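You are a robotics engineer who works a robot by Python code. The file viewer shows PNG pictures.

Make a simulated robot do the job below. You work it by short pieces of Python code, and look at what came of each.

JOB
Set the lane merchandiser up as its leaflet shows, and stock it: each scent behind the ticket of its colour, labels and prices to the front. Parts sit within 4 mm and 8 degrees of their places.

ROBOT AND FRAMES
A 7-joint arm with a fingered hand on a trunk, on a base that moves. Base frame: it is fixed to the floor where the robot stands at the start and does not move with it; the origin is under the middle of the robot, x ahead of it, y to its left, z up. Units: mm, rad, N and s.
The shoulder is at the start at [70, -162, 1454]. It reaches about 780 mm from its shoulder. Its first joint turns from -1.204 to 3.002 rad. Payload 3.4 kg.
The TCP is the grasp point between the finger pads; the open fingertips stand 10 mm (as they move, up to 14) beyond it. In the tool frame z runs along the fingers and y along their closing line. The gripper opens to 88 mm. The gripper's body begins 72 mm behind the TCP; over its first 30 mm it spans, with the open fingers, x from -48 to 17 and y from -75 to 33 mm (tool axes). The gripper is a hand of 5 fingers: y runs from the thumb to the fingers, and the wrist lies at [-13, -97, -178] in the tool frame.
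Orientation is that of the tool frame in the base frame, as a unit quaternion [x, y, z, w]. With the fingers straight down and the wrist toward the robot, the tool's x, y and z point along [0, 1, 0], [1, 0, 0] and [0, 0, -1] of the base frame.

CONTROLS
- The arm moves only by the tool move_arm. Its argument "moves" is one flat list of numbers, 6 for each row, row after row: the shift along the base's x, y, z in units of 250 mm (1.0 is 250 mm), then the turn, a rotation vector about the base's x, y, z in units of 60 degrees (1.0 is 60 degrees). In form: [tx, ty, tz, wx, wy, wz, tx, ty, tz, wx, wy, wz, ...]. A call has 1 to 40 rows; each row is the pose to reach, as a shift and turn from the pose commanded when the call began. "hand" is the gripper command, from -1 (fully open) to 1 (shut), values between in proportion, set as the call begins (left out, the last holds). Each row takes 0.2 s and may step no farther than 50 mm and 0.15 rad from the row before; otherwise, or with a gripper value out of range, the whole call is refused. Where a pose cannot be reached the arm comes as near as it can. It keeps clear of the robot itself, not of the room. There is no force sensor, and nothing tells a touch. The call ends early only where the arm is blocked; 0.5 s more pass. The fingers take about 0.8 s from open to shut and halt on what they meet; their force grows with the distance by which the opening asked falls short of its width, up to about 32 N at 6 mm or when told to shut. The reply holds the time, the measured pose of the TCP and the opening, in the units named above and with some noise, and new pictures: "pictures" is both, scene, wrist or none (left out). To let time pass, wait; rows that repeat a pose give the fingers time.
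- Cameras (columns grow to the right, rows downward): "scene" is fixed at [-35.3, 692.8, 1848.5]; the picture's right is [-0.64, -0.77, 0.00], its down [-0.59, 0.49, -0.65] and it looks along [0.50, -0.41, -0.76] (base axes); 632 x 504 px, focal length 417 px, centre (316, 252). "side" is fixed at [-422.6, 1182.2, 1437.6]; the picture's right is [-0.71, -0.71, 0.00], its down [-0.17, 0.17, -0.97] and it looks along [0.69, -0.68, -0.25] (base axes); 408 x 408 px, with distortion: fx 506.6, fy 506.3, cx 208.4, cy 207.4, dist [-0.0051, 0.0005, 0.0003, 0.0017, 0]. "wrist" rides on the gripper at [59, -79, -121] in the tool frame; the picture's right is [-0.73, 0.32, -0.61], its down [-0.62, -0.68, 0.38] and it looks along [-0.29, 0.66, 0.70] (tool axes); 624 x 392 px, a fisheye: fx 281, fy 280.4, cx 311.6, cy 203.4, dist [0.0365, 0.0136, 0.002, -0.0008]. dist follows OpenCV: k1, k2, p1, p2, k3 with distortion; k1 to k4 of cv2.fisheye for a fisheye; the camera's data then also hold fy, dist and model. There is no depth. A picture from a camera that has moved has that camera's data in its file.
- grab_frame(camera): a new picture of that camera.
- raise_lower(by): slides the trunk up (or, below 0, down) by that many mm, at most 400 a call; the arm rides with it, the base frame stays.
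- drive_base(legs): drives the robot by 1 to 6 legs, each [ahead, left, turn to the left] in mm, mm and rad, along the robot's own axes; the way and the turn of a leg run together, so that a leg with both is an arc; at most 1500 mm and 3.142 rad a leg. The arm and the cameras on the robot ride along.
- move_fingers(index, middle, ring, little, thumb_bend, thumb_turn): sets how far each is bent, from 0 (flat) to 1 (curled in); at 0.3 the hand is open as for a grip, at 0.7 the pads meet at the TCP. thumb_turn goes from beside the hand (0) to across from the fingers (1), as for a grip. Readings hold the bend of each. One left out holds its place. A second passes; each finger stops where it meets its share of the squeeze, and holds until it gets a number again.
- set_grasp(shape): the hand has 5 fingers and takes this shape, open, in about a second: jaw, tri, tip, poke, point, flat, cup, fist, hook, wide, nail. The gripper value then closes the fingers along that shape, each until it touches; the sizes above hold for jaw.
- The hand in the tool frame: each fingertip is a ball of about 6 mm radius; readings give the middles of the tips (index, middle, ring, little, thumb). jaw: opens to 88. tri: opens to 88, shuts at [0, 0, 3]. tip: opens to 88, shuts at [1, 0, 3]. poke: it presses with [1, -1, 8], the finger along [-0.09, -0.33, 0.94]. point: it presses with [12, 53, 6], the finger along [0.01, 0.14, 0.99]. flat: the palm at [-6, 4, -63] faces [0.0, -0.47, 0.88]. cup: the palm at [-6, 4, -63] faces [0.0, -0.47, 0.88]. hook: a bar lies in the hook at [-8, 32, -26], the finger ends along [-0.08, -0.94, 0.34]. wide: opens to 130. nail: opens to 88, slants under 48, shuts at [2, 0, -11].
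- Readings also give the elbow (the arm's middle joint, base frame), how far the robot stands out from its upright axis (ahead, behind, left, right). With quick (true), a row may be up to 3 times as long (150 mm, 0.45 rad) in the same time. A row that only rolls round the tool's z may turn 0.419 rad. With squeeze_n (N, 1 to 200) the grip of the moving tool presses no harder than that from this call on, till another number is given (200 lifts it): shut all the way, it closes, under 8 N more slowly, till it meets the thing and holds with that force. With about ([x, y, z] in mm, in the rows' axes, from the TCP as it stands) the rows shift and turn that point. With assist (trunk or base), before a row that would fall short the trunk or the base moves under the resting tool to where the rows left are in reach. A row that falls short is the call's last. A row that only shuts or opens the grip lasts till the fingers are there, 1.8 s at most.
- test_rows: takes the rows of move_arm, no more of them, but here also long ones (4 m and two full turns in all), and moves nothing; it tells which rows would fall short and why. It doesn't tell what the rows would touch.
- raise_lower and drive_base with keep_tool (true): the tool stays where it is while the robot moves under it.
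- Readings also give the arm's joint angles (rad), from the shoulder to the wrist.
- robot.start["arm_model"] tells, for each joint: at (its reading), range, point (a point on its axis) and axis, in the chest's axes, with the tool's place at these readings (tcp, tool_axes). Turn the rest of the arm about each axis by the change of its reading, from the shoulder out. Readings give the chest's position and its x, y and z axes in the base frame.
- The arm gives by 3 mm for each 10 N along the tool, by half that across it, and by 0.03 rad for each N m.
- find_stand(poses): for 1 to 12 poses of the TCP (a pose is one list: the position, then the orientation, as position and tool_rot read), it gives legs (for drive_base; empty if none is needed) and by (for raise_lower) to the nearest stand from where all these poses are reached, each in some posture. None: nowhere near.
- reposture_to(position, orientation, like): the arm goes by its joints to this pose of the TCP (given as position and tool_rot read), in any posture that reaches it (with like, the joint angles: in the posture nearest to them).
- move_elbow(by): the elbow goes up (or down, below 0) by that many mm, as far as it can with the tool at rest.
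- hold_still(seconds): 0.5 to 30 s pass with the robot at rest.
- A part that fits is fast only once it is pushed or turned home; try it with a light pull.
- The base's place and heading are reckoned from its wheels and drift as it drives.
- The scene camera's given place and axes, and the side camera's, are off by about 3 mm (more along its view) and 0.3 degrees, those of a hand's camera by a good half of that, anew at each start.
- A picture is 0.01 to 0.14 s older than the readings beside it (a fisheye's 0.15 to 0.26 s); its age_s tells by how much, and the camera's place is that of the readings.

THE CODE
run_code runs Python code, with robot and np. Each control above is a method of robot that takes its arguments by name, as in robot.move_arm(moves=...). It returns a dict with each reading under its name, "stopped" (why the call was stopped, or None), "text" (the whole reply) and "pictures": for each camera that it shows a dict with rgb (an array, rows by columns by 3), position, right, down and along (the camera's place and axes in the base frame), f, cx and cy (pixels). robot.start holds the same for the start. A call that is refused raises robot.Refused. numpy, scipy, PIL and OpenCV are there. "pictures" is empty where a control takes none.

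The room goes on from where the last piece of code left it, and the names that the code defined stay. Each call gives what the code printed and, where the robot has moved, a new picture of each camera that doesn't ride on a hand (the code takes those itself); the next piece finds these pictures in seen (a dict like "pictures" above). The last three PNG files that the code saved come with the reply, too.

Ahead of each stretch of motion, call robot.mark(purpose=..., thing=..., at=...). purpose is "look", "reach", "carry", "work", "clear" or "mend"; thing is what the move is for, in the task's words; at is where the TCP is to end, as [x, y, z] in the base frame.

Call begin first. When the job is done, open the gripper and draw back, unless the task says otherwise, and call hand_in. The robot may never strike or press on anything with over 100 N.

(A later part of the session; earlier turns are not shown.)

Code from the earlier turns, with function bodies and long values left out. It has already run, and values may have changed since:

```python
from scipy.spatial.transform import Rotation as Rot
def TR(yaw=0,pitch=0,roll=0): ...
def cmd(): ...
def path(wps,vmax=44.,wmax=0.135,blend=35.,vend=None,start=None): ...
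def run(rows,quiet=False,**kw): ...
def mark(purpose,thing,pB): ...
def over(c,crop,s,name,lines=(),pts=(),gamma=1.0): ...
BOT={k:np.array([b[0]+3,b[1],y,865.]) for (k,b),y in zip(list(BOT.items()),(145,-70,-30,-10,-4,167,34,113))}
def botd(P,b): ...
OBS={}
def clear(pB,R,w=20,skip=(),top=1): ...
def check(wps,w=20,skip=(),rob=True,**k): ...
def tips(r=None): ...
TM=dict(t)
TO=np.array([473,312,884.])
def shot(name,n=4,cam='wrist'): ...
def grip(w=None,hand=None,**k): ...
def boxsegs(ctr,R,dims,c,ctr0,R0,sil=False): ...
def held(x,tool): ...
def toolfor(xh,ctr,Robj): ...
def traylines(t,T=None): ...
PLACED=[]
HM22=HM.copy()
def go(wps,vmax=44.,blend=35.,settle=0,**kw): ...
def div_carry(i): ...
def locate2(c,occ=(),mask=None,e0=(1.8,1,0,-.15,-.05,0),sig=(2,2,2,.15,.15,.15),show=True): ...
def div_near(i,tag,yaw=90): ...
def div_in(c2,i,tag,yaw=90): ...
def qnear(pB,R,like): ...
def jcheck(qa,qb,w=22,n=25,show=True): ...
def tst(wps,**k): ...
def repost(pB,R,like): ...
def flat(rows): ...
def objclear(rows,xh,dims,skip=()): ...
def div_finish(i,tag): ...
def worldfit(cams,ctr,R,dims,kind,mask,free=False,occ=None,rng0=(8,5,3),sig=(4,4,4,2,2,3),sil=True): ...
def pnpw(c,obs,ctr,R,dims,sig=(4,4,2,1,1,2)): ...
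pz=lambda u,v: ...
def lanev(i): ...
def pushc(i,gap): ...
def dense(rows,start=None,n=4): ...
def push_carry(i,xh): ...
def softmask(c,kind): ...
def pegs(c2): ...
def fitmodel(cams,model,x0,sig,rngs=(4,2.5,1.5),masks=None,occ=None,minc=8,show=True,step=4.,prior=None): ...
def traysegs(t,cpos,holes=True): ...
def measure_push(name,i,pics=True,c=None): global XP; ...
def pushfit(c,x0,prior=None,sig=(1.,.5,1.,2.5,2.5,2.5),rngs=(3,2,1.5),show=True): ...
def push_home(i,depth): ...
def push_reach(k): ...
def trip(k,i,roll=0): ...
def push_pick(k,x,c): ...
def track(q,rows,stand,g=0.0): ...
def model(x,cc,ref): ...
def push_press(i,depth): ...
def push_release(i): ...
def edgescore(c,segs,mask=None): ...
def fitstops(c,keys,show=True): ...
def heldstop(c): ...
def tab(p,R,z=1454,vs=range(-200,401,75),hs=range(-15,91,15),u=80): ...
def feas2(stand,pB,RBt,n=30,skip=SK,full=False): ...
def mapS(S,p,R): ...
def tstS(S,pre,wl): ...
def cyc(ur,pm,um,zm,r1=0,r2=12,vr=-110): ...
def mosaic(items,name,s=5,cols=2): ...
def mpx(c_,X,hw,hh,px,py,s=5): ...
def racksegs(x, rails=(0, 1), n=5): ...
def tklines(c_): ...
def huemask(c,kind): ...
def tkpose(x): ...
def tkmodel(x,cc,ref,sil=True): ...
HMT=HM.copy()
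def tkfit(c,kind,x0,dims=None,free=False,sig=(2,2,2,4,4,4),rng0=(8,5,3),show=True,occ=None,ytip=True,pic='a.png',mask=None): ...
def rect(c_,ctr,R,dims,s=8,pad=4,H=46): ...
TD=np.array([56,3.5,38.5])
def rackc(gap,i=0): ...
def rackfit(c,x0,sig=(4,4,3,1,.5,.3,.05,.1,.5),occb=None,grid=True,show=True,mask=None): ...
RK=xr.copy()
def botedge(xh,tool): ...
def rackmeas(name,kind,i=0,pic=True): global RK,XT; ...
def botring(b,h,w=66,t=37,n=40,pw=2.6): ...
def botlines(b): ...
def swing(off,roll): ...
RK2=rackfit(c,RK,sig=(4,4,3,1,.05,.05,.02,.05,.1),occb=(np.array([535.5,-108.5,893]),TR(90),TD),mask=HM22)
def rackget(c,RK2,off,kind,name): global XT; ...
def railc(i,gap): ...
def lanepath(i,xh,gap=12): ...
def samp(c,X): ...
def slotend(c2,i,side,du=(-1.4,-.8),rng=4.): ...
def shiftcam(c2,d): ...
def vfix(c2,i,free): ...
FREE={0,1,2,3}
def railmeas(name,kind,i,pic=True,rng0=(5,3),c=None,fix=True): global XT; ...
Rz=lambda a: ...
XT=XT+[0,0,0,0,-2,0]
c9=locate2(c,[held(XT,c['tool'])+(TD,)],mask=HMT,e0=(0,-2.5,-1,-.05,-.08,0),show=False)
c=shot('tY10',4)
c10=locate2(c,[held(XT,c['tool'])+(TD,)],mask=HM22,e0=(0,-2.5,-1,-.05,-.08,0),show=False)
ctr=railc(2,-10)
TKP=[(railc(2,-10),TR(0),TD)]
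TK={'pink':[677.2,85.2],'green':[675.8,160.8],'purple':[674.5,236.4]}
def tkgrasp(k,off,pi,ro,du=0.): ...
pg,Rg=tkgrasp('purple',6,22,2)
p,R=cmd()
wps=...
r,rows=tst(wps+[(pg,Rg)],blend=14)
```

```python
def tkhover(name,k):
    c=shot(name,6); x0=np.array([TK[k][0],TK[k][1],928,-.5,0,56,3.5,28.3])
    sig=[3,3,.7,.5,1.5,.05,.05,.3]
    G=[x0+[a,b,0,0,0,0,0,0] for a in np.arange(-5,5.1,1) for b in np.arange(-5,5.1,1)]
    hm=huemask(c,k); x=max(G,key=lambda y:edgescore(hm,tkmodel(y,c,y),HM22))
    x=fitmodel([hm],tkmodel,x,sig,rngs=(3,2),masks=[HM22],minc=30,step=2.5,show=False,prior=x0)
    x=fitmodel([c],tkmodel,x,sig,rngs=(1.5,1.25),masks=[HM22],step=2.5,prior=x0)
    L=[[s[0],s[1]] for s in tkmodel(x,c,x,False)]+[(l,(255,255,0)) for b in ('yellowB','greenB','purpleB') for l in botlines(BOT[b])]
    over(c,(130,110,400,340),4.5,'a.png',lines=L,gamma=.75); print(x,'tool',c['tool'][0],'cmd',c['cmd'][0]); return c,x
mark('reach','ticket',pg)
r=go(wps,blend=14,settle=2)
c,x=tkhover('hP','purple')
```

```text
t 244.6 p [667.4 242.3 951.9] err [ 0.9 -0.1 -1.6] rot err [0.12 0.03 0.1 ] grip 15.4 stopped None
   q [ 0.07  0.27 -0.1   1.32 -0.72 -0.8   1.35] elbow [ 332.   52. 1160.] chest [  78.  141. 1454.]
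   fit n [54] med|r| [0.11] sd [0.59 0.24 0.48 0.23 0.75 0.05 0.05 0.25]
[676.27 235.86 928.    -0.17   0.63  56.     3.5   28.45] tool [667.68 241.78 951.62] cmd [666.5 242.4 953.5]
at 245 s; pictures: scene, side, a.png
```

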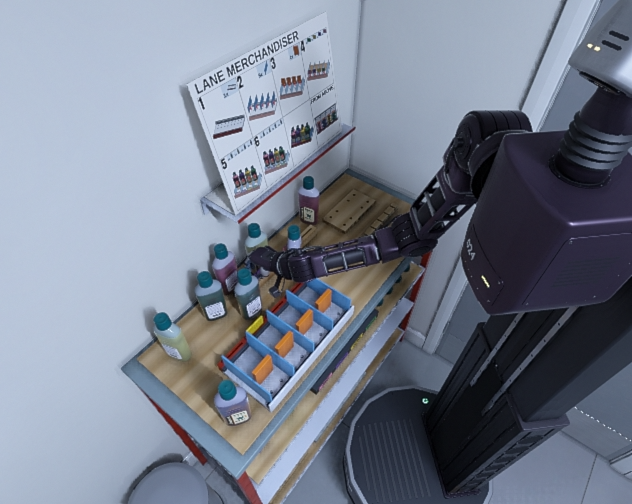

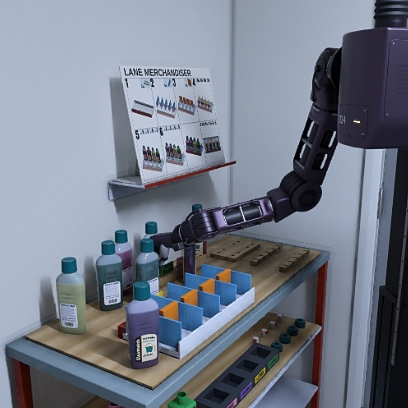

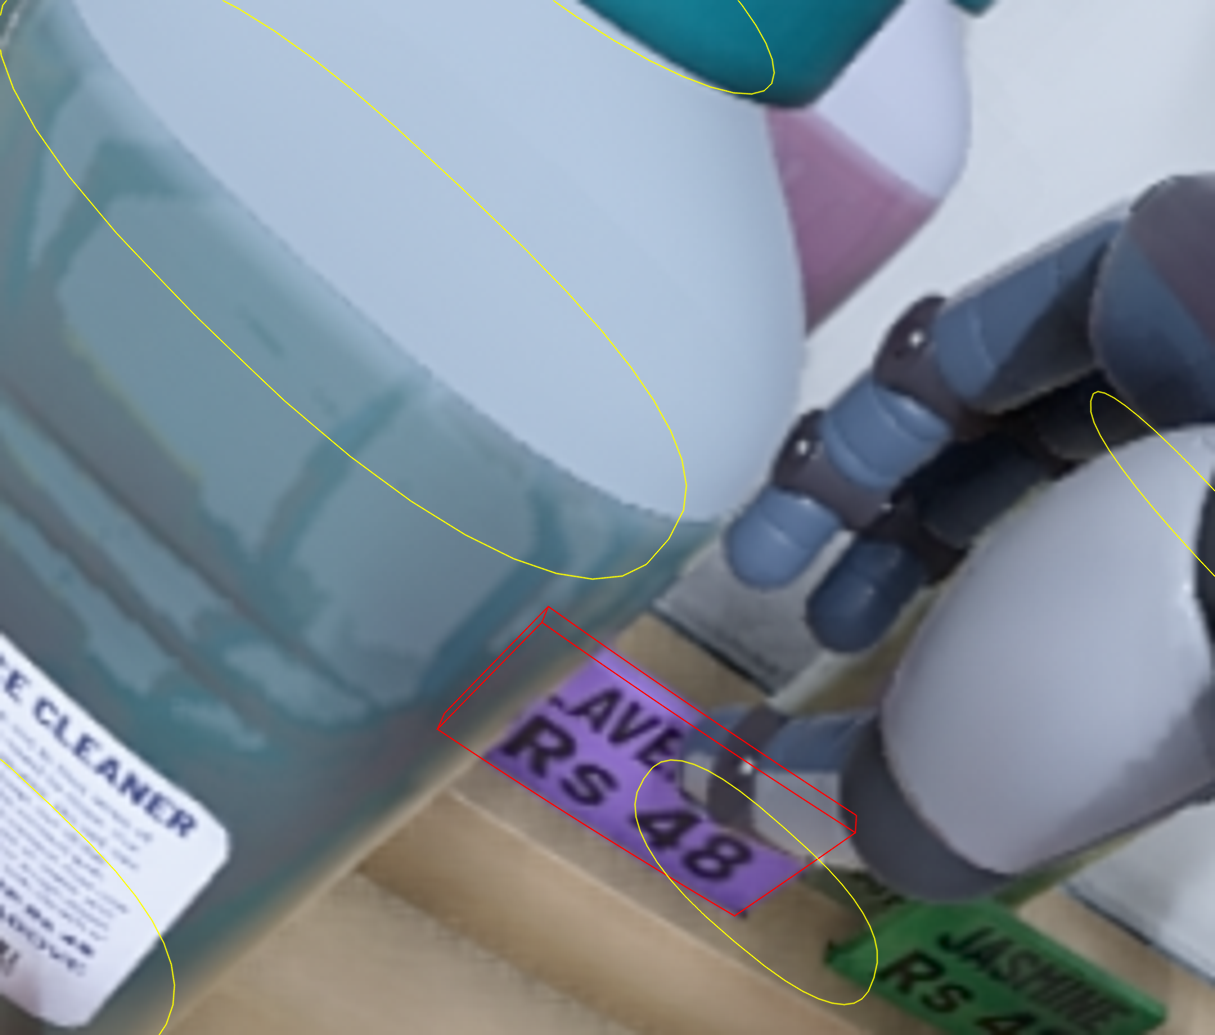

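```python
def tkpick(k,c,x,off,du=.5,back=6):
    global XT
    d=c['cmd'][0]-c['tool'][0]; R=c['cmd'][1]
    p=np.array([x[0]+du,x[1]+off,920.3])+d*[.8,.8,.3]
    print(clear(p,R,15,skip=('t'+k,),top=3))
    mark('reach','ticket',p)
    go([(p+[0,0,22],R,14),(p,R,9)],blend=4)
    grip(hand=1,squeeze_n=6); OBS.pop('t'+k,None)
    mark('carry','ticket',p+[-back,0,30])
    go([(p+[0,0,15],None,7),(p+[-back,0,30],None,14)],blend=3,settle=1); tips()
    c=shot('g'+k,6); Ro=R.T@TR(0); x0=np.r_[Ro@[-off,0,11.5]+[0,-1.3,0],np.degrees(Rot.from_matrix(Ro).as_rotvec())]
    return c,x0
c,x0=tkpick('purple',c,x,4); print(x0)
over(c,(200,190,360,320),7,'a.png',gamma=.75)
```

```text
[(7.3, 'holder'), (9.8, 'yellowB'), (10.9, 'tgreen')]
t 245.8 p [675.9 240.3 921.2] err [ 0.  -0.   0.3] rot err [0.21 0.1  0.12] grip 15.4 stopped None
   q [ 0.13  0.25 -0.1   1.11 -0.85 -0.69  1.49] elbow [ 340.   71. 1160.] chest [  78.  141. 1454.]
   tips [[6.7, 6.9, 3.1], [-6.7, 5.9, 3.0], [-21.7, -6.2, -48.2], [-31.0, -6.8, -53.3], [0.0, -7.2, 3.0]] bend [0.7, 0.7, 0.96, 0.97, 0.7, 1.0] w 0.1
t 248.2 p [669.5 239.6 951.6] err [-0.3 -0.7  0.7] rot err [0.12 0.03 0.1 ] grip 0.0 stopped None
   q [ 0.07  0.27 -0.09  1.32 -0.72 -0.79  1.34] elbow [ 329.   53. 1157.] chest [  78.  141. 1454.]
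   tips [[6.9, 5.2, 2.8], [-7.4, 4.5, 4.7], [-21.4, -4.4, -53.9], [-31.0, -6.2, -58.0], [-0.6, -8.3, 3.7]] bend [0.7, 0.7, 1.0, 1.0, 0.7, 1.0] w 0.0
[-4.37 -5.54 10.54 22.01 -1.78 -0.6 ]
at 248 s; pictures: scene, side, a.png
```

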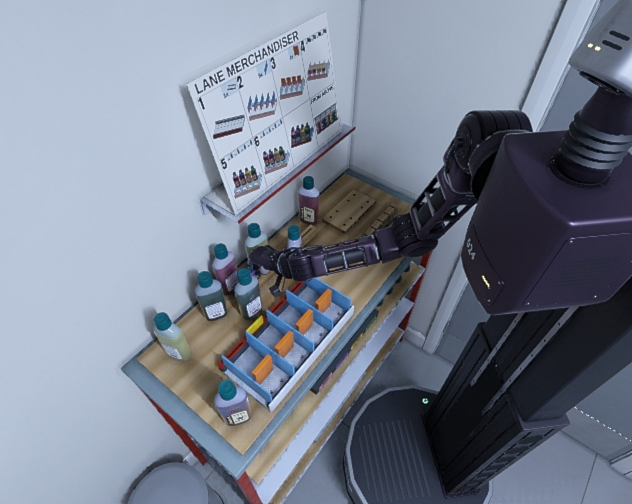

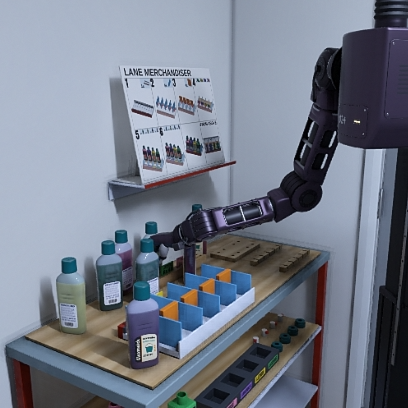

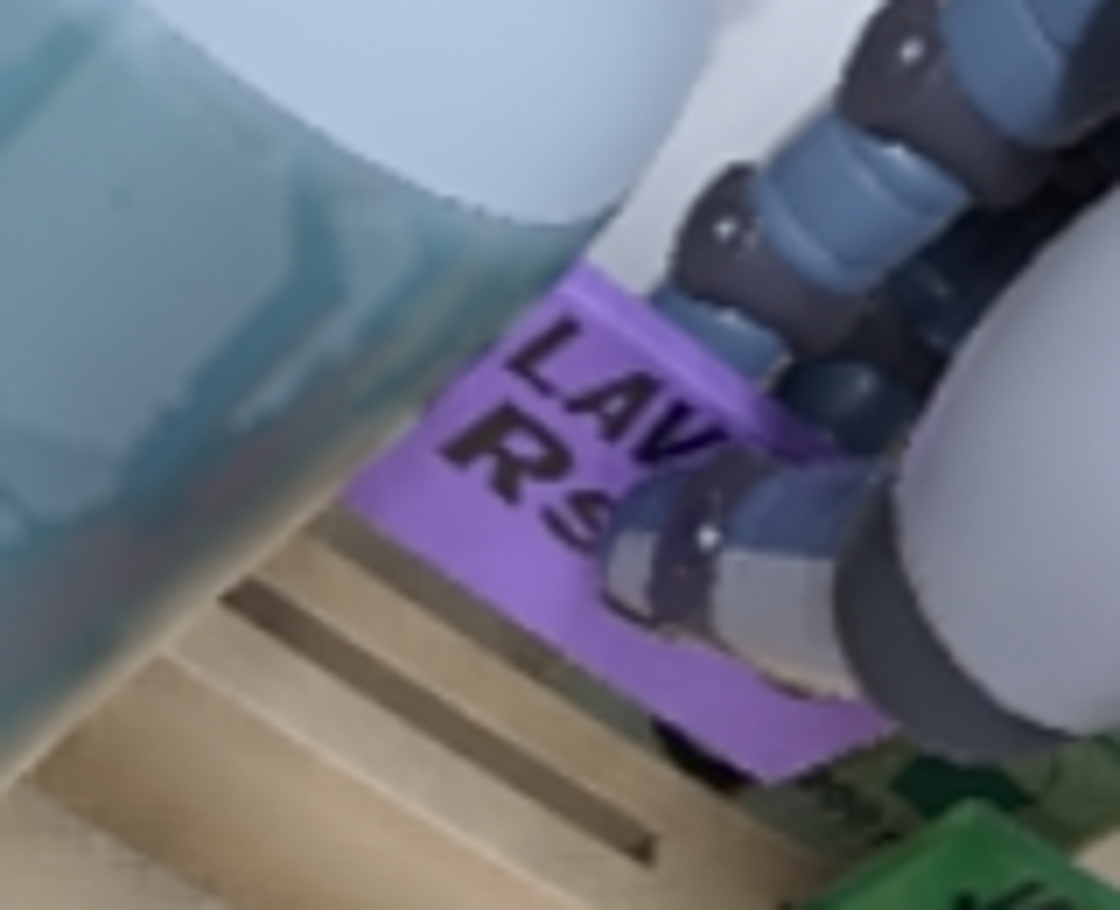

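```python
BOT['greenB'][:2]+=[-.5,-1.5]
occG=lambda cc,X:botd(np.linspace(cc['position'],X,40),BOT['greenB']).min()<2
XT=tkfit(c,'purple',np.array([-4.4,-3,13,11,-2,0]),occ=occG); print(XT)
RKP=np.array([535.5,-108.3,884,0.07,20.06,5.5,40,100,19.8])
def rackpath(pre,xh,gap=9):
    global RK
    RK=RKP.copy(); pt,Rt=toolfor(xh,rackc(gap),TR(90)); pt=pt+[1,-1.5,0]; ro=-xh[4]*.7; pi=xh[3]*.7
    return pre+[([595,-45,958],TR(48,pi,ro)),([560,-92,950],TR(75,pi,ro)),(pt+[0,-1,14],Rt,25),(pt,Rt,14)]
p,R=cmd()
wps=rackpath([([632,232,966],TR(-1,20,2)),([572,215,992],TR(-2,16,2)),([548,150,994],TR(0,12,2)),([556,50,982],TR(12,10,2))],XT)
check(wps,w=4,blend=16,rob=False); print(objclear(dense(path(wps,blend=16)),XT,TD,skip=('rack',)))
r,rows=tst(wps+[(wps[-1][0]-[0,0,20],wps[-1][1])],blend=16); print(len(rows),r['text'].split('\n')[0])
```

```text
fit n [52] med|r| [0.06] sd [1.19 0.88 1.45 0.67 1.64 1.01]
[-4.59 -2.33 12.14 10.32 -2.03  0.35]
rows 22 marg -0.04 j 6 q2min 0.25 qend [-0.11  0.92 -0.5   0.2  -0.47  1.45  0.64] hand (21.0, 'greenB') arm 124
(13.4, 'd0')
23 would fall short: row 22, 23 (row 22: joint 6 at its end (1 is at the shoulder); short by 15.0 mm and 0.0 rad; the last pose is in reach with the trunk moved by -100.0 mm; with assist the robot looks for a place from which the rows are in reach)
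at 248 s; pictures: scene, side, a.png
```

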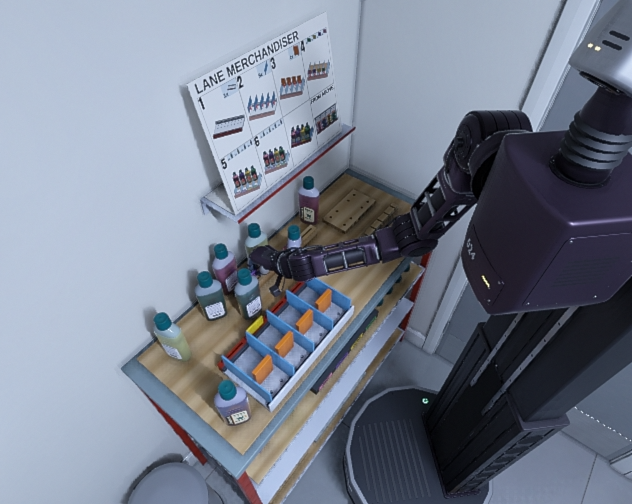

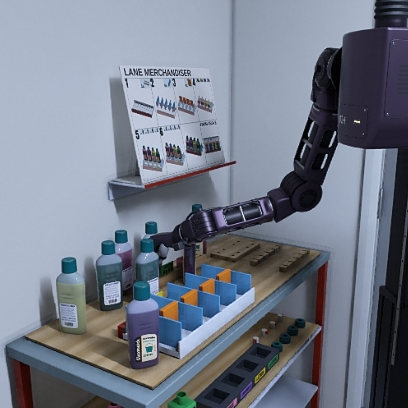

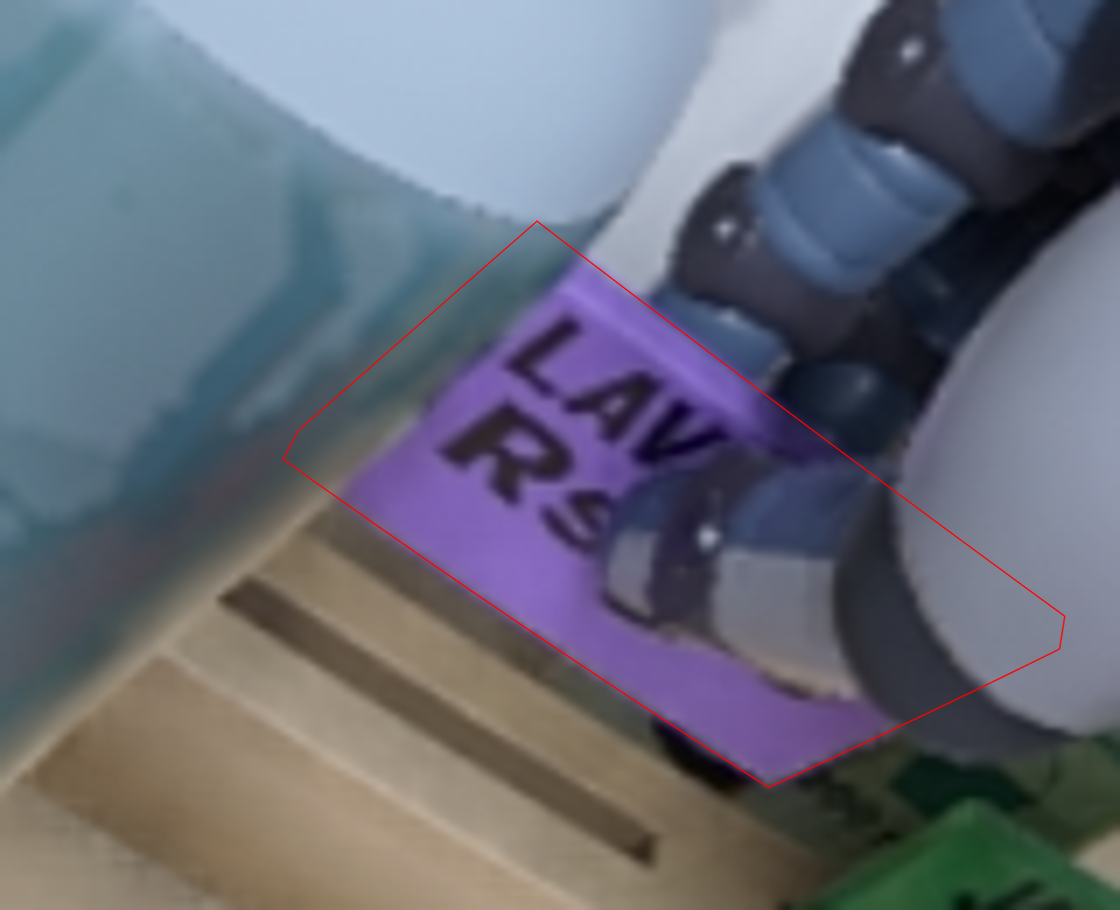

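```python
pre=[([632,232,966],TR(-1,20,2)),([572,215,992],TR(-2,16,2)),([548,150,994],TR(0,12,2)),([556,50,982],TR(12,10,2))]
def tl(wl): 
    r=robot.test_rows(moves=flat([(np.array(w[0],float),w[1]) for w in wl])); return r['text'].split('\n')[0][:200]
xh1=np.array([6,-1.3,13,4,-10,0]); lp=lanepath(1,xh1)
for ur,Ro in ((435.5,TR(90)),(535.5,TR(90,-4,-5)),(535.5,TR(90,-2,-3)),(533,TR(90,-5,0))):
    pt,Rt=toolfor(XT,np.array([ur,-108.3,884-10+19.25]),Ro); um=max(ur+50,560)
    wl=pre+[([585,-45,958],TR(48,7,0)),([(ur+585)/2,-92,950],TR(75,7,0)),(pt+[0,0,35],Rt),(pt,Rt),(pt+[0,0,24],Rt),([(ur+um)/2,-108,945],TR(48,2,0)),([um,-108,950],TR(0,0,3)),([(ur+um)/2+5,-108,946],TR(-48,0,6)),([ur-6,-108,934],TR(-90,2,10)),([ur-6,-109,905],TR(-90,2,10)),([ur-6,-109,938],TR(-90,2,10))]+lp
    print(ur,len(wl),tl(wl))
```

```text
435.5 21 would fall short: row 15 (row 15: the arm would meet the robot's body; short by 6.0 mm and 0.0 rad; another posture of the arm reaches the last pose; with assist the robot looks for a place from which
535.5 21 every row is in reach
535.5 21 every row is in reach
533 21 every row is in reach
at 248 s; pictures: scene, side
```

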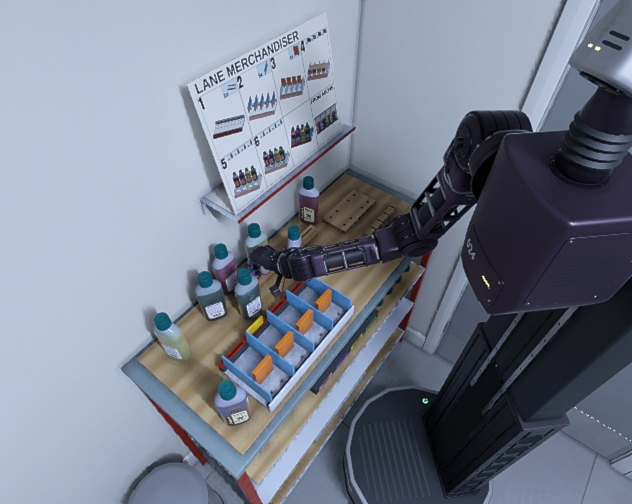

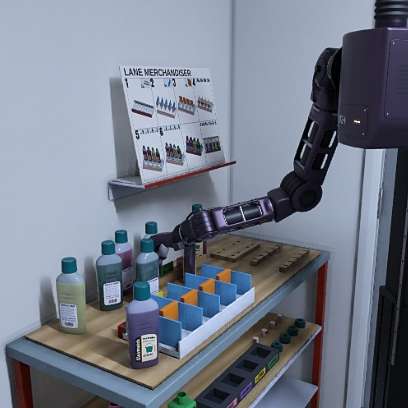

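```python
def rackT(gap,Ro): return RK[:3]+[0,0,gap]-Ro[:,2]*TD[2]/2
def rackpath(pre,xh,Ro,gap=9):
    global RK
    RK=RKP.copy(); pt,Rt=toolfor(xh,rackT(gap,Ro),Ro); pt=pt+[1,-1.,0]; ro=min(-xh[4]*.7,0); pi=xh[3]*.6
    return pre+[([592,-45,958],TR(48,pi,ro)),([560,-92,950],TR(75,pi,ro)),(pt+[0,-1,14],Rt,25),(pt,Rt,14)]
RO=TR(90,-4,-4); wps=rackpath(pre,XT,RO)
check(wps,w=4,blend=16,rob=False); print(objclear(dense(path(wps,blend=16)),XT,TD,skip=('rack',)))
r,rows=tst(wps+[(wps[-1][0]-[0,0,20],wps[-1][1])],blend=16); print(len(rows),r['text'].split('\n')[0]); assert r['text'].startswith('every')
mark('carry','ticket',wps[-1][0]-[0,0,19])
r=go(wps,blend=16,settle=2); tips()
c=rackmeas('rP1','purple')
```

```text
rows 22 marg 0.28 j 1 q2min 0.25 qend [-0.45  1.03 -0.37  0.69 -0.35  1.1   0.66] hand (21.0, 'greenB') arm 127
(13.4, 'd0')
23 every row is in reach
t 253.9 p [ 530.7 -107.7  925.2] err [ 0.6 -0.7  0.9] rot err [-0.36  0.2  -0.09] grip 0.0 stopped None
   q [-0.48  1.02 -0.3   0.73 -0.41  1.08  0.7 ] elbow [ 383. -147. 1290.] chest [  78.  137. 1455.]
   tips [[6.9, 5.2, 2.8], [-6.8, 5.7, 2.9], [-20.7, -3.9, -55.4], [-31.0, -5.0, -59.5], [-0.6, -7.5, 2.4]] bend [0.7, 0.7, 1.0, 1.0, 0.69, 1.0] w 0.0
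   XT [-5.95 -1.2  13.08  8.28 -1.47  0.89] RK [ 535.33 -107.48  883.15    0.03] 
   edge [-26.24  -1.28   7.2 ] [ 1.71 -1.48  8.82] [29.66 -1.68 10.44] lean [ 3.3 -2.2] tool-cmd [-0.57 -1.46 -0.21]
at 254 s; pictures: scene, side, a.png
```

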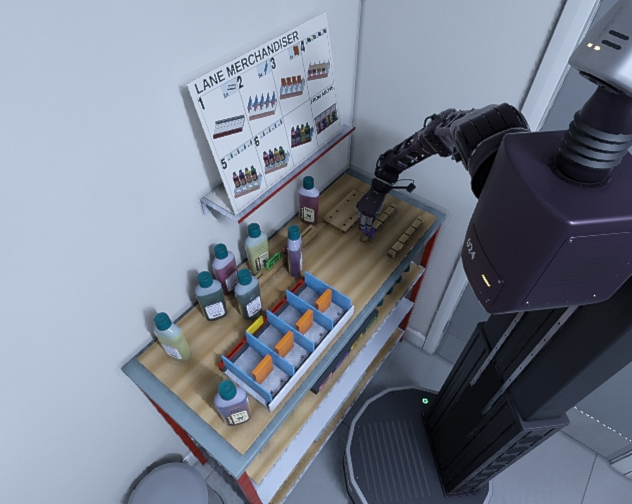

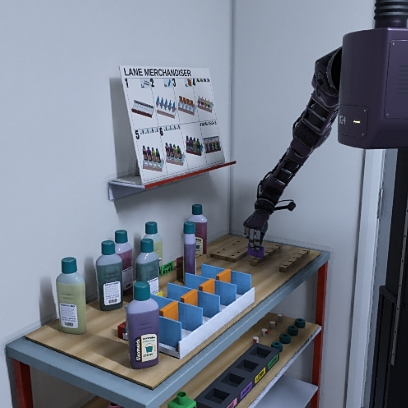

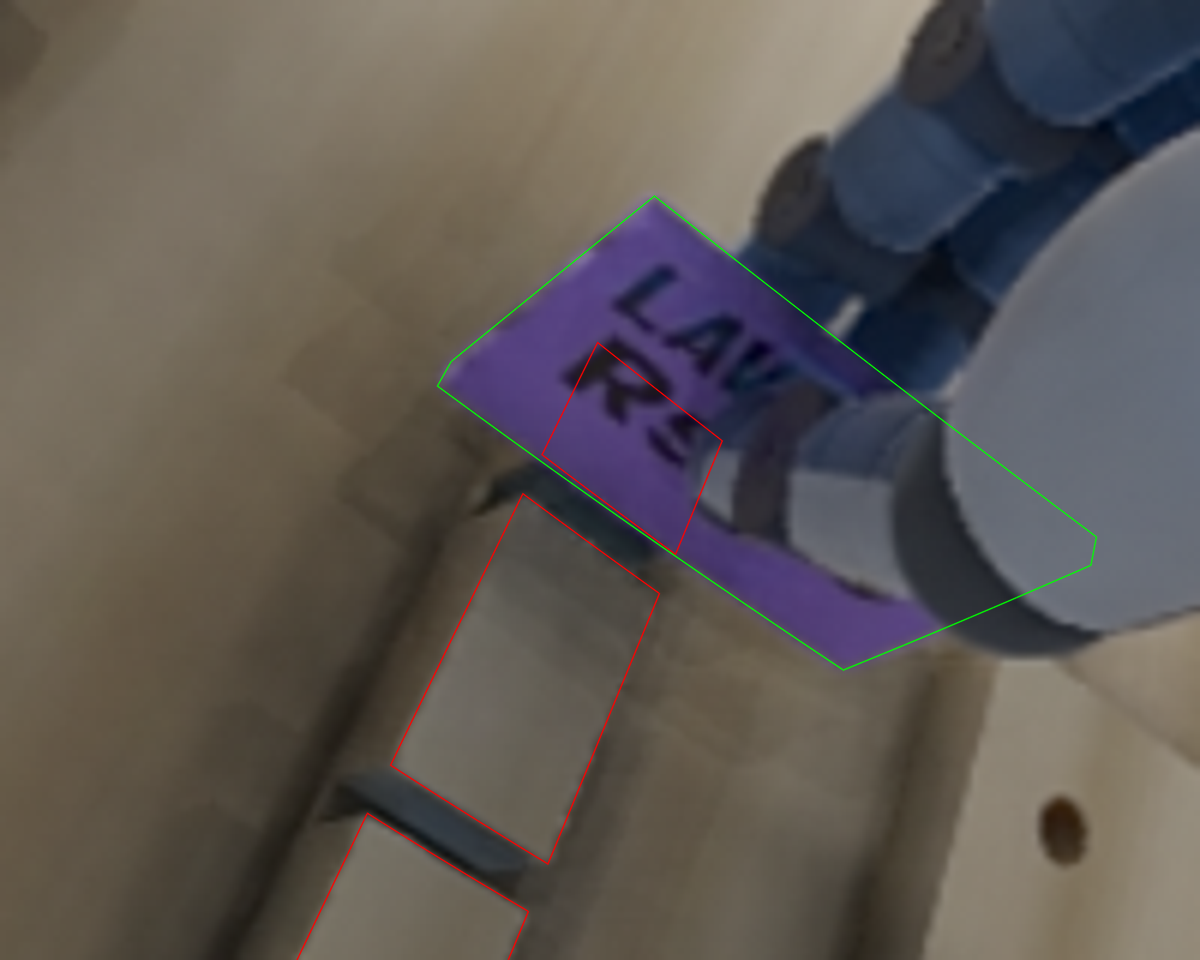

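```python
def rack_near(c,gap=2.5):
    p,R=cmd(); e=c['err'][1]; q=p+[-e[0]*.7,-e[1],-(e[2]-gap)]
    go([(q+[0,0,2],R,6),(q,R,4)],blend=1,settle=2,quiet=True)
rack_near(c); c=rackmeas('rP2','purple')
```

```text
XT [-6.28 -0.69 13.91  8.63 -1.64  1.08] RK [ 536.06 -108.32  884.35    0.04] 
   edge [-26.29   1.58   0.83] [1.66 1.3  2.52] [29.61  1.02  4.21] lean [ 3.4 -2.6] tool-cmd [ 0.91 -1.43  1.76]
at 255 s; pictures: scene, side, a.png
```

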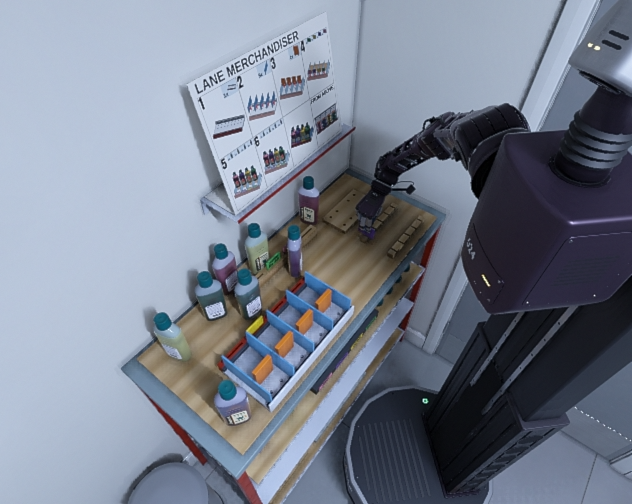

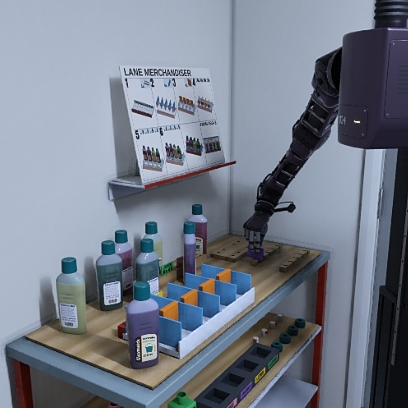

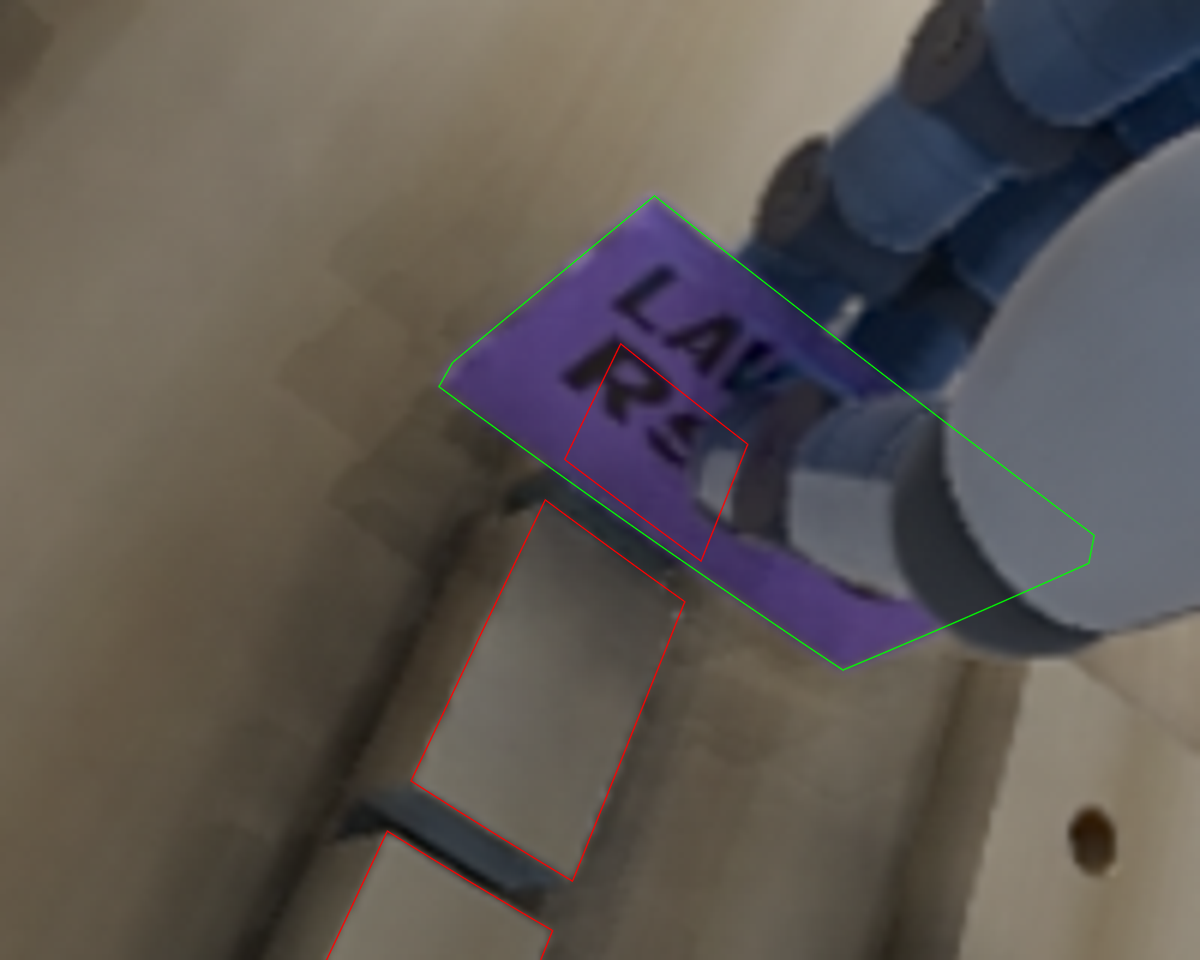

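```python
p,R=cmd(); p=p+[-.8,-1.3,0]
run([(p-[0,0,d_],R) for d_ in (0,2,4.5,7,7)]); tips()
c=rackmeas('rP3','purple')
```

```text
t 256.1 p [ 530.  -106.2  911.6] err [1.8 0.6 0.6] rot err [ 0.09  0.16 -0.09] grip 0.0 stopped None
   q [-0.39  0.98 -0.34  0.62 -0.45  1.13  0.67] elbow [ 382. -135. 1276.] chest [  78.  137. 1455.]
   tips [[7.9, 4.9, 4.2], [-6.8, 5.7, 2.9], [-20.7, -3.9, -55.4], [-31.0, -5.0, -59.5], [0.1, -7.5, 2.4]] bend [0.69, 0.7, 1.0, 1.0, 0.7, 1.0] w 0.0
   XT [-6.75 -0.25 14.66  9.65 -3.35 -0.29] RK [ 536.02 -106.62  883.49    0.09] 
   edge [-26.16   0.61  -6.67] [ 1.72  1.02 -4.13] [29.61  1.43 -1.59] lean [ 5.2 -3.4] tool-cmd [0.65 0.96 1.89]
at 256 s; pictures: scene, side, a.png
```

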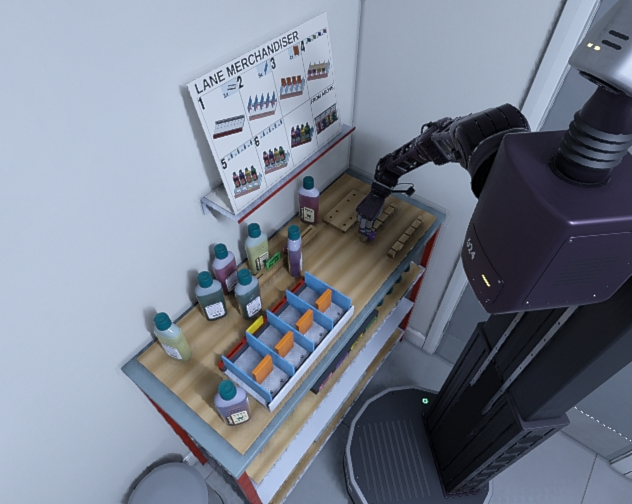

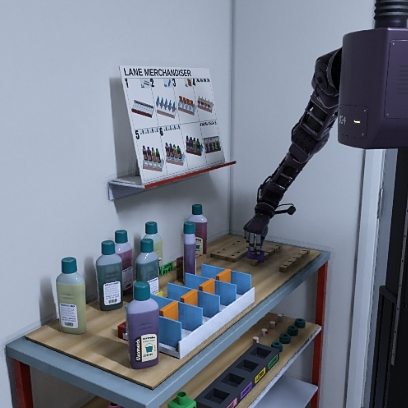

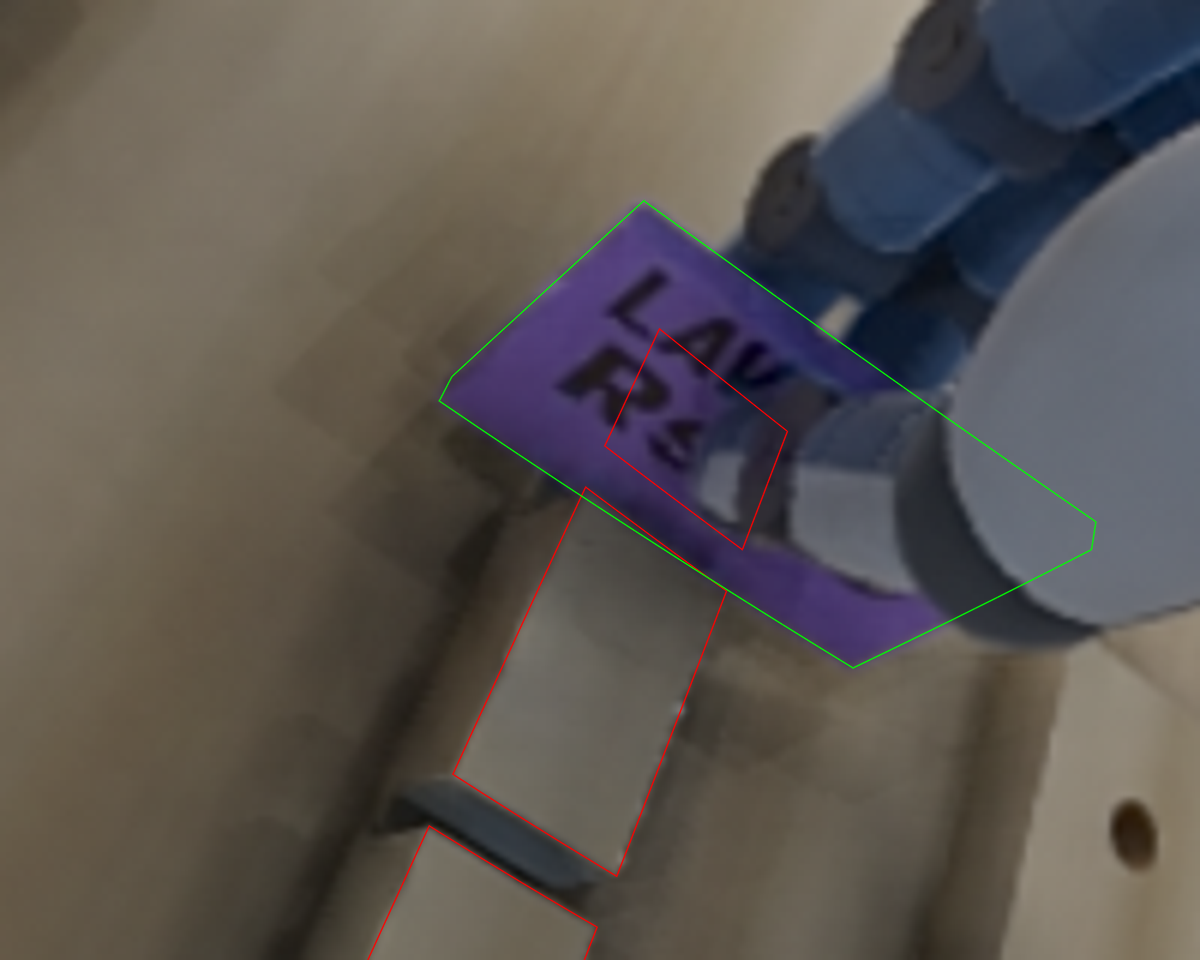

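```python
p,R=cmd()
run([(p+[-.5,-.5,-2.5],R),(p+[-.8,-.8,-5],R),(p+[-.8,-.8,-6],R)])
mark('clear','ticket',p+[0,0,20]); grip(26)
def swing(off,roll):
    p,R=cmd(); ph=np.array([532.5+off,-109,934])
    return [(p+[0,0,24],R,20),([560,-108,945],TR(48,2,-3)),([585,-108,950],TR(0,0,0)),([566,-108,946],TR(-48,0,roll/2)),(ph,TR(-90,2,roll))]
def doswing(off,roll,name):
    global RK2
    wps=swing(off,roll); r,rows=tst(wps,blend=14); print(len(rows),r['text'].split('\n')[0]); assert r['text'].startswith('every')
    mark('reach','ticket',wps[-1][0]-[0,0,29]); go(wps,blend=14,settle=2)
    c=shot(name,6)
    RK2=rackfit(c,np.r_[531.5,-108.5,884.2,RKP[3:]],sig=(4,4,3,1,.05,.05,.02,.05,.1),occb=(np.array([532,-108.5,893]),TR(90),TD),mask=HM22); print(RK2[:4],c['tool'][0])
    ctr=np.array([RK2[0]+.5,RK2[1],RK2[2]-10+TD[2]/2])
    over(c,(150,150,400,370),5,'a.png',lines=[[s[0],s[1]] for s in racksegs(RK2)]+[([a,b],(0,255,0)) for a,b in boxsegs(ctr,TR(90),TD,c,ctr,TR(90),True)],gamma=.7); return c
c=shot('rP4',4); over(c,(170,190,370,350),5,'b.png',gamma=.7)
for off,ro in ((-4,8),(-8,5),(0,12),(-6,10)): print(off,ro,clear([573.75,lanev(1)+off,920],TR(3,4,ro),14,skip=('rail',),top=2))
c=doswing(-6,7,'sP1')
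```

```text
t 256.9 p [ 527.9 -107.1  907.4] err [0.5 0.6 2.4] rot err [ 0.09  0.16 -0.09] grip 0.0 stopped None
   q [-0.35  0.96 -0.35  0.56 -0.46  1.15  0.66] elbow [ 384. -128. 1267.] chest [  78.  137. 1455.]
   tips [[7.3, 19.1, 4.3], [-6.9, 19.2, 2.8], [-20.9, -6.0, -46.9], [-29.6, -7.5, -52.8], [-0.1, -19.3, 3.0]] bend [0.58, 0.58, 0.96, 0.97, 0.59, 1.0] w 24.5
-4 8 [(9.1, 'greenB'), (16.8, 'd1')]
-8 5 [(10.4, 'greenB'), (17.0, 'd1')]
0 12 [(8.0, 'greenB'), (17.0, 'd1')]
-6 10 [(10.5, 'greenB'), (16.6, 'd1')]
27 every row is in reach
t 264.3 p [ 526.3 -107.7  934.6] err [-0.2  1.3  0.6] rot err [ 0.25 -0.08  0.23] grip 24.7 stopped None
   q [-0.24  0.08  0.8   1.61 -0.47 -1.41  1.67] elbow [ 232.    6. 1151.] chest [  77.  139. 1455.]
   fit n [186] med|r| [0.09] sd [0.07 0.1  0.12 0.03 0.04 0.04 0.02 0.05 0.08]
[ 531.34 -109.63  884.04    0.08] [ 526.22 -108.15  934.27]
at 264 s; pictures: scene, side, b.png, a.png
```

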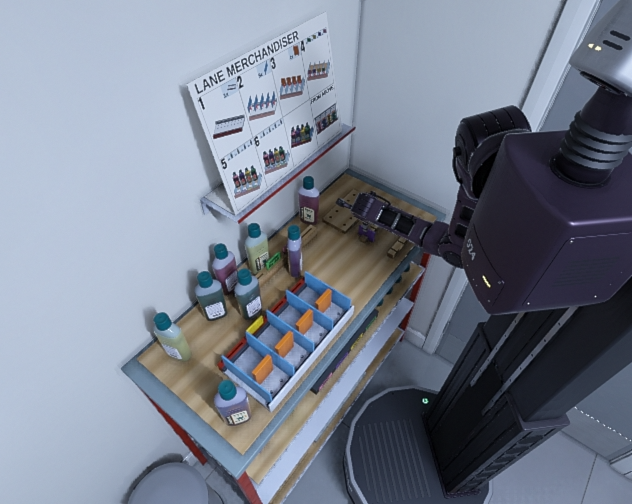

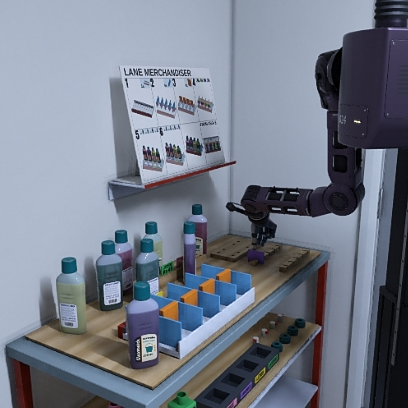

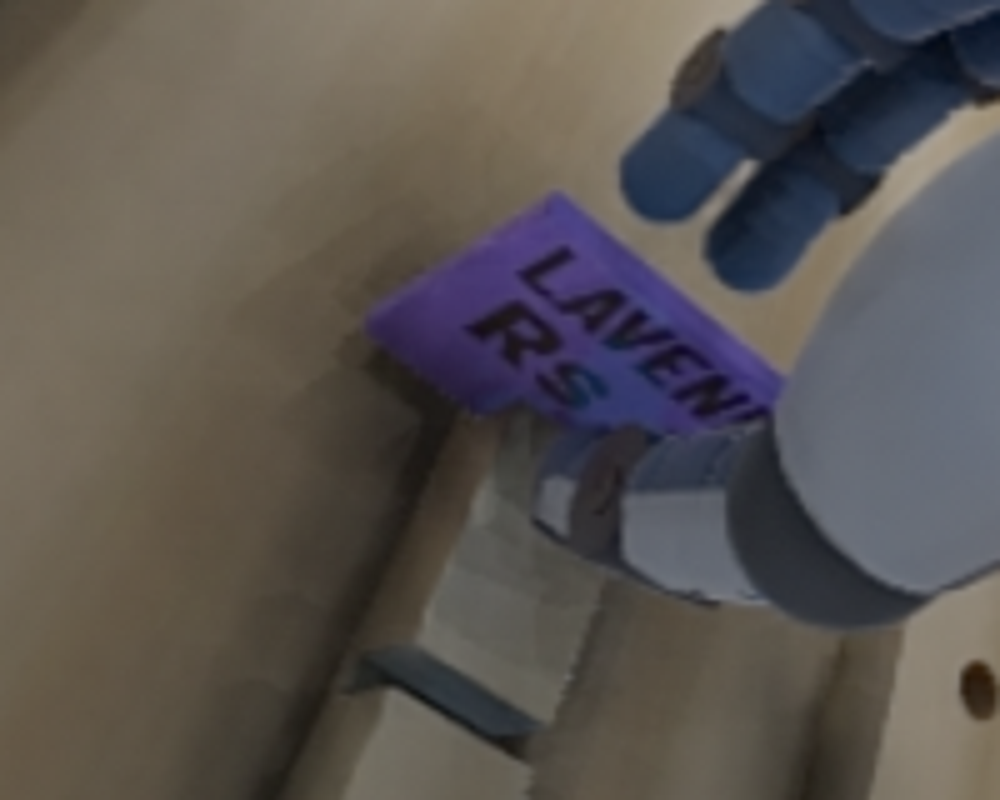

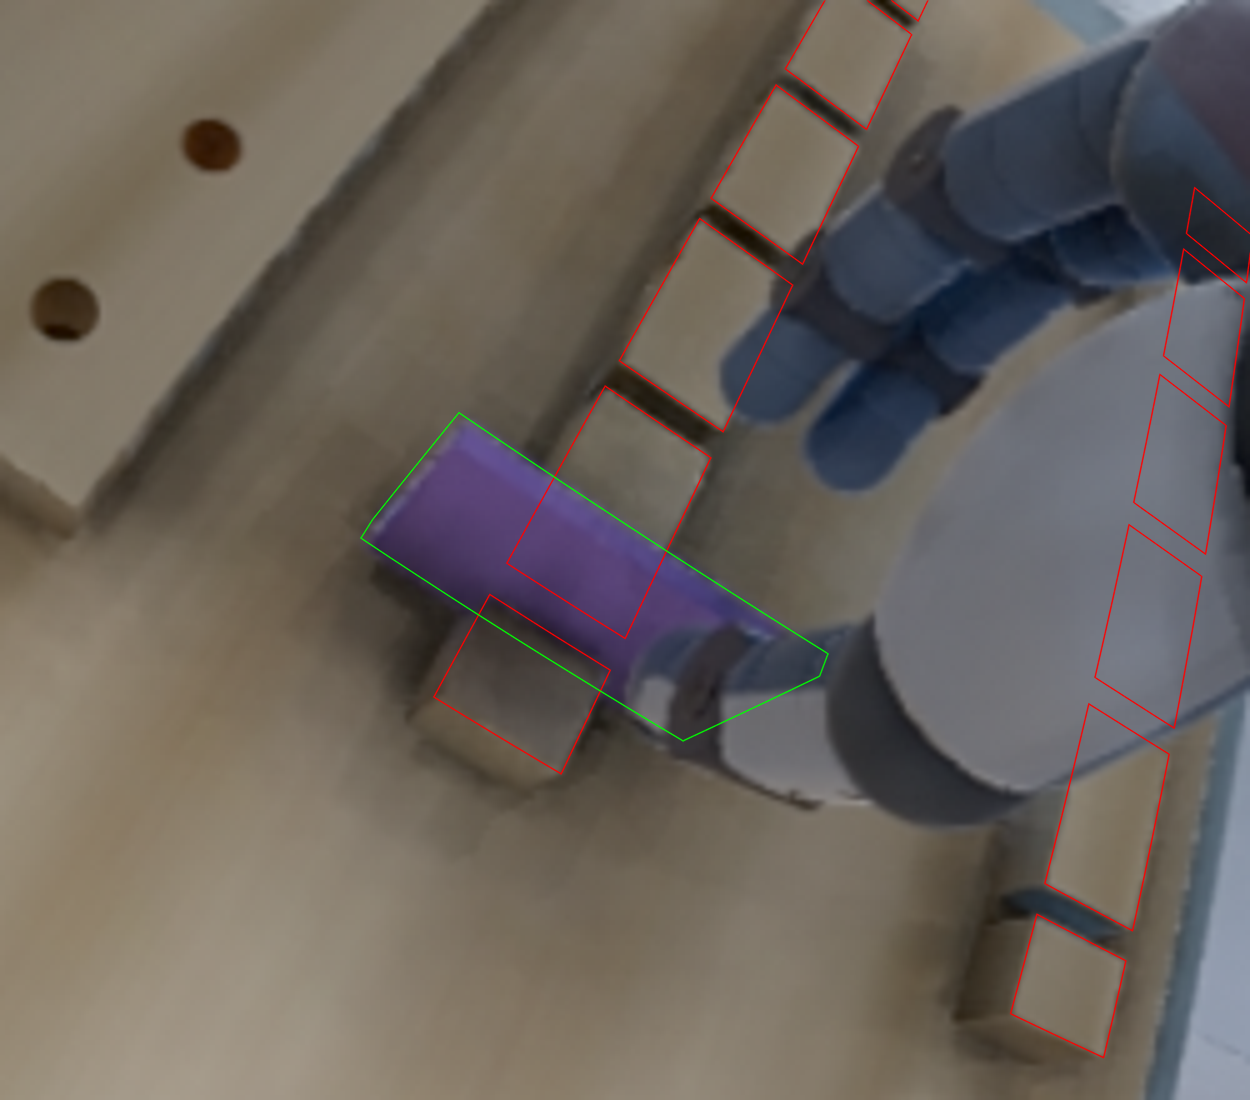

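```python
c=rackget(c,RK2,-7,'purple','sP2')
def railT(i,gap,Ro,dv=0,du=0):
    """ticket pose by its lower left corner: gap above the rail, dv from the centred place"""
    return np.array([TO[0]+TM['at']+du,lanev(i)+TD[0]/2+dv,897.3+gap])-Ro@[TD[0]/2,0,TD[2]/2]
RT_=TR(0,0,-4.5)
def lanepath(i,xh,gap=9):
    pt,Rt=toolfor(xh,railT(i,gap,RT_,-2),RT_); pt=pt+[1.,-2.2,-.5]
    w=[([572,-40,975],TR(-55,4,5)),([535,105,1002],TR(-18,8,5))]
    if i>0: w+=[([535,pt[1]-45,1002],TR(0,8,3))]
    return w+[([556,pt[1]-1,994],Rt,25),(pt+[-2,0,24],Rt,20),(pt,Rt,14)]
wps=lanepath(1,XT)
check(wps,w=4,blend=12,skip=('rail',),rob=False); oc=objclear(dense(path(wps,blend=12)),XT,TD); print(oc); print(clear(wps[-1][0]+[0,4,-20],wps[-1][1],14,top=3))
r,rows=tst(wps+[(wps[-1][0]-[0,0,24],wps[-1][1])],blend=12); print(len(rows),r['text'].split('\n')[0])
```

```text
t 265.5 p [ 525.2 -110.5  905.6] err [0.2 0.9 0. ] rot err [ 0.25 -0.08  0.23] grip 24.7 stopped None
   q [-0.22  0.08  0.79  1.48 -0.48 -1.31  1.73] elbow [ 240.   10. 1150.] chest [  77.  139. 1455.]
   tips [[7.7, 3.1, 3.8], [-6.9, 5.5, 3.0], [-20.7, -5.7, -52.7], [-29.6, -6.8, -56.6], [0.1, -7.9, 3.3]] bend [0.67, 0.7, 0.99, 1.0, 0.7, 1.0] w 0.1
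t 268.7 p [ 524.5 -110.7  937.6] err [-0.5  0.8  0. ] rot err [ 0.25 -0.08  0.23] grip 0.1 stopped None
   q [-0.24  0.07  0.81  1.63 -0.46 -1.41  1.66] elbow [ 229.    5. 1152.] chest [  77.  140. 1455.]
   tips [[7.7, 3.1, 3.8], [-7.0, 6.7, 3.2], [-21.3, -5.1, -54.3], [-30.2, -5.2, -59.2], [-1.0, -7.1, 2.9]] bend [0.68, 0.7, 1.0, 1.0, 0.69, 1.0] w 0.1
   fit n [81] med|r| [0.19] sd [0.35 0.91 1.72 0.54 0.3  0.26]
[ 5.43 -1.74 13.25  5.   -7.    0.12] [  2.64  -2.57  13.35   5.27  -8.99 -11.6 ]
rows 20 marg 0.02 j 6 q2min -0.05 qend [ 0.   -0.02  0.09  1.53 -0.61 -1.04  1.09] hand (3.6, 'd1') arm 152
(4.8, 'd1')
[(7.2, 'd1'), (9.9, 'greenB'), (13.7, 'rail')]
22 every row is in reach
at 269 s; pictures: scene, side, a.png
```

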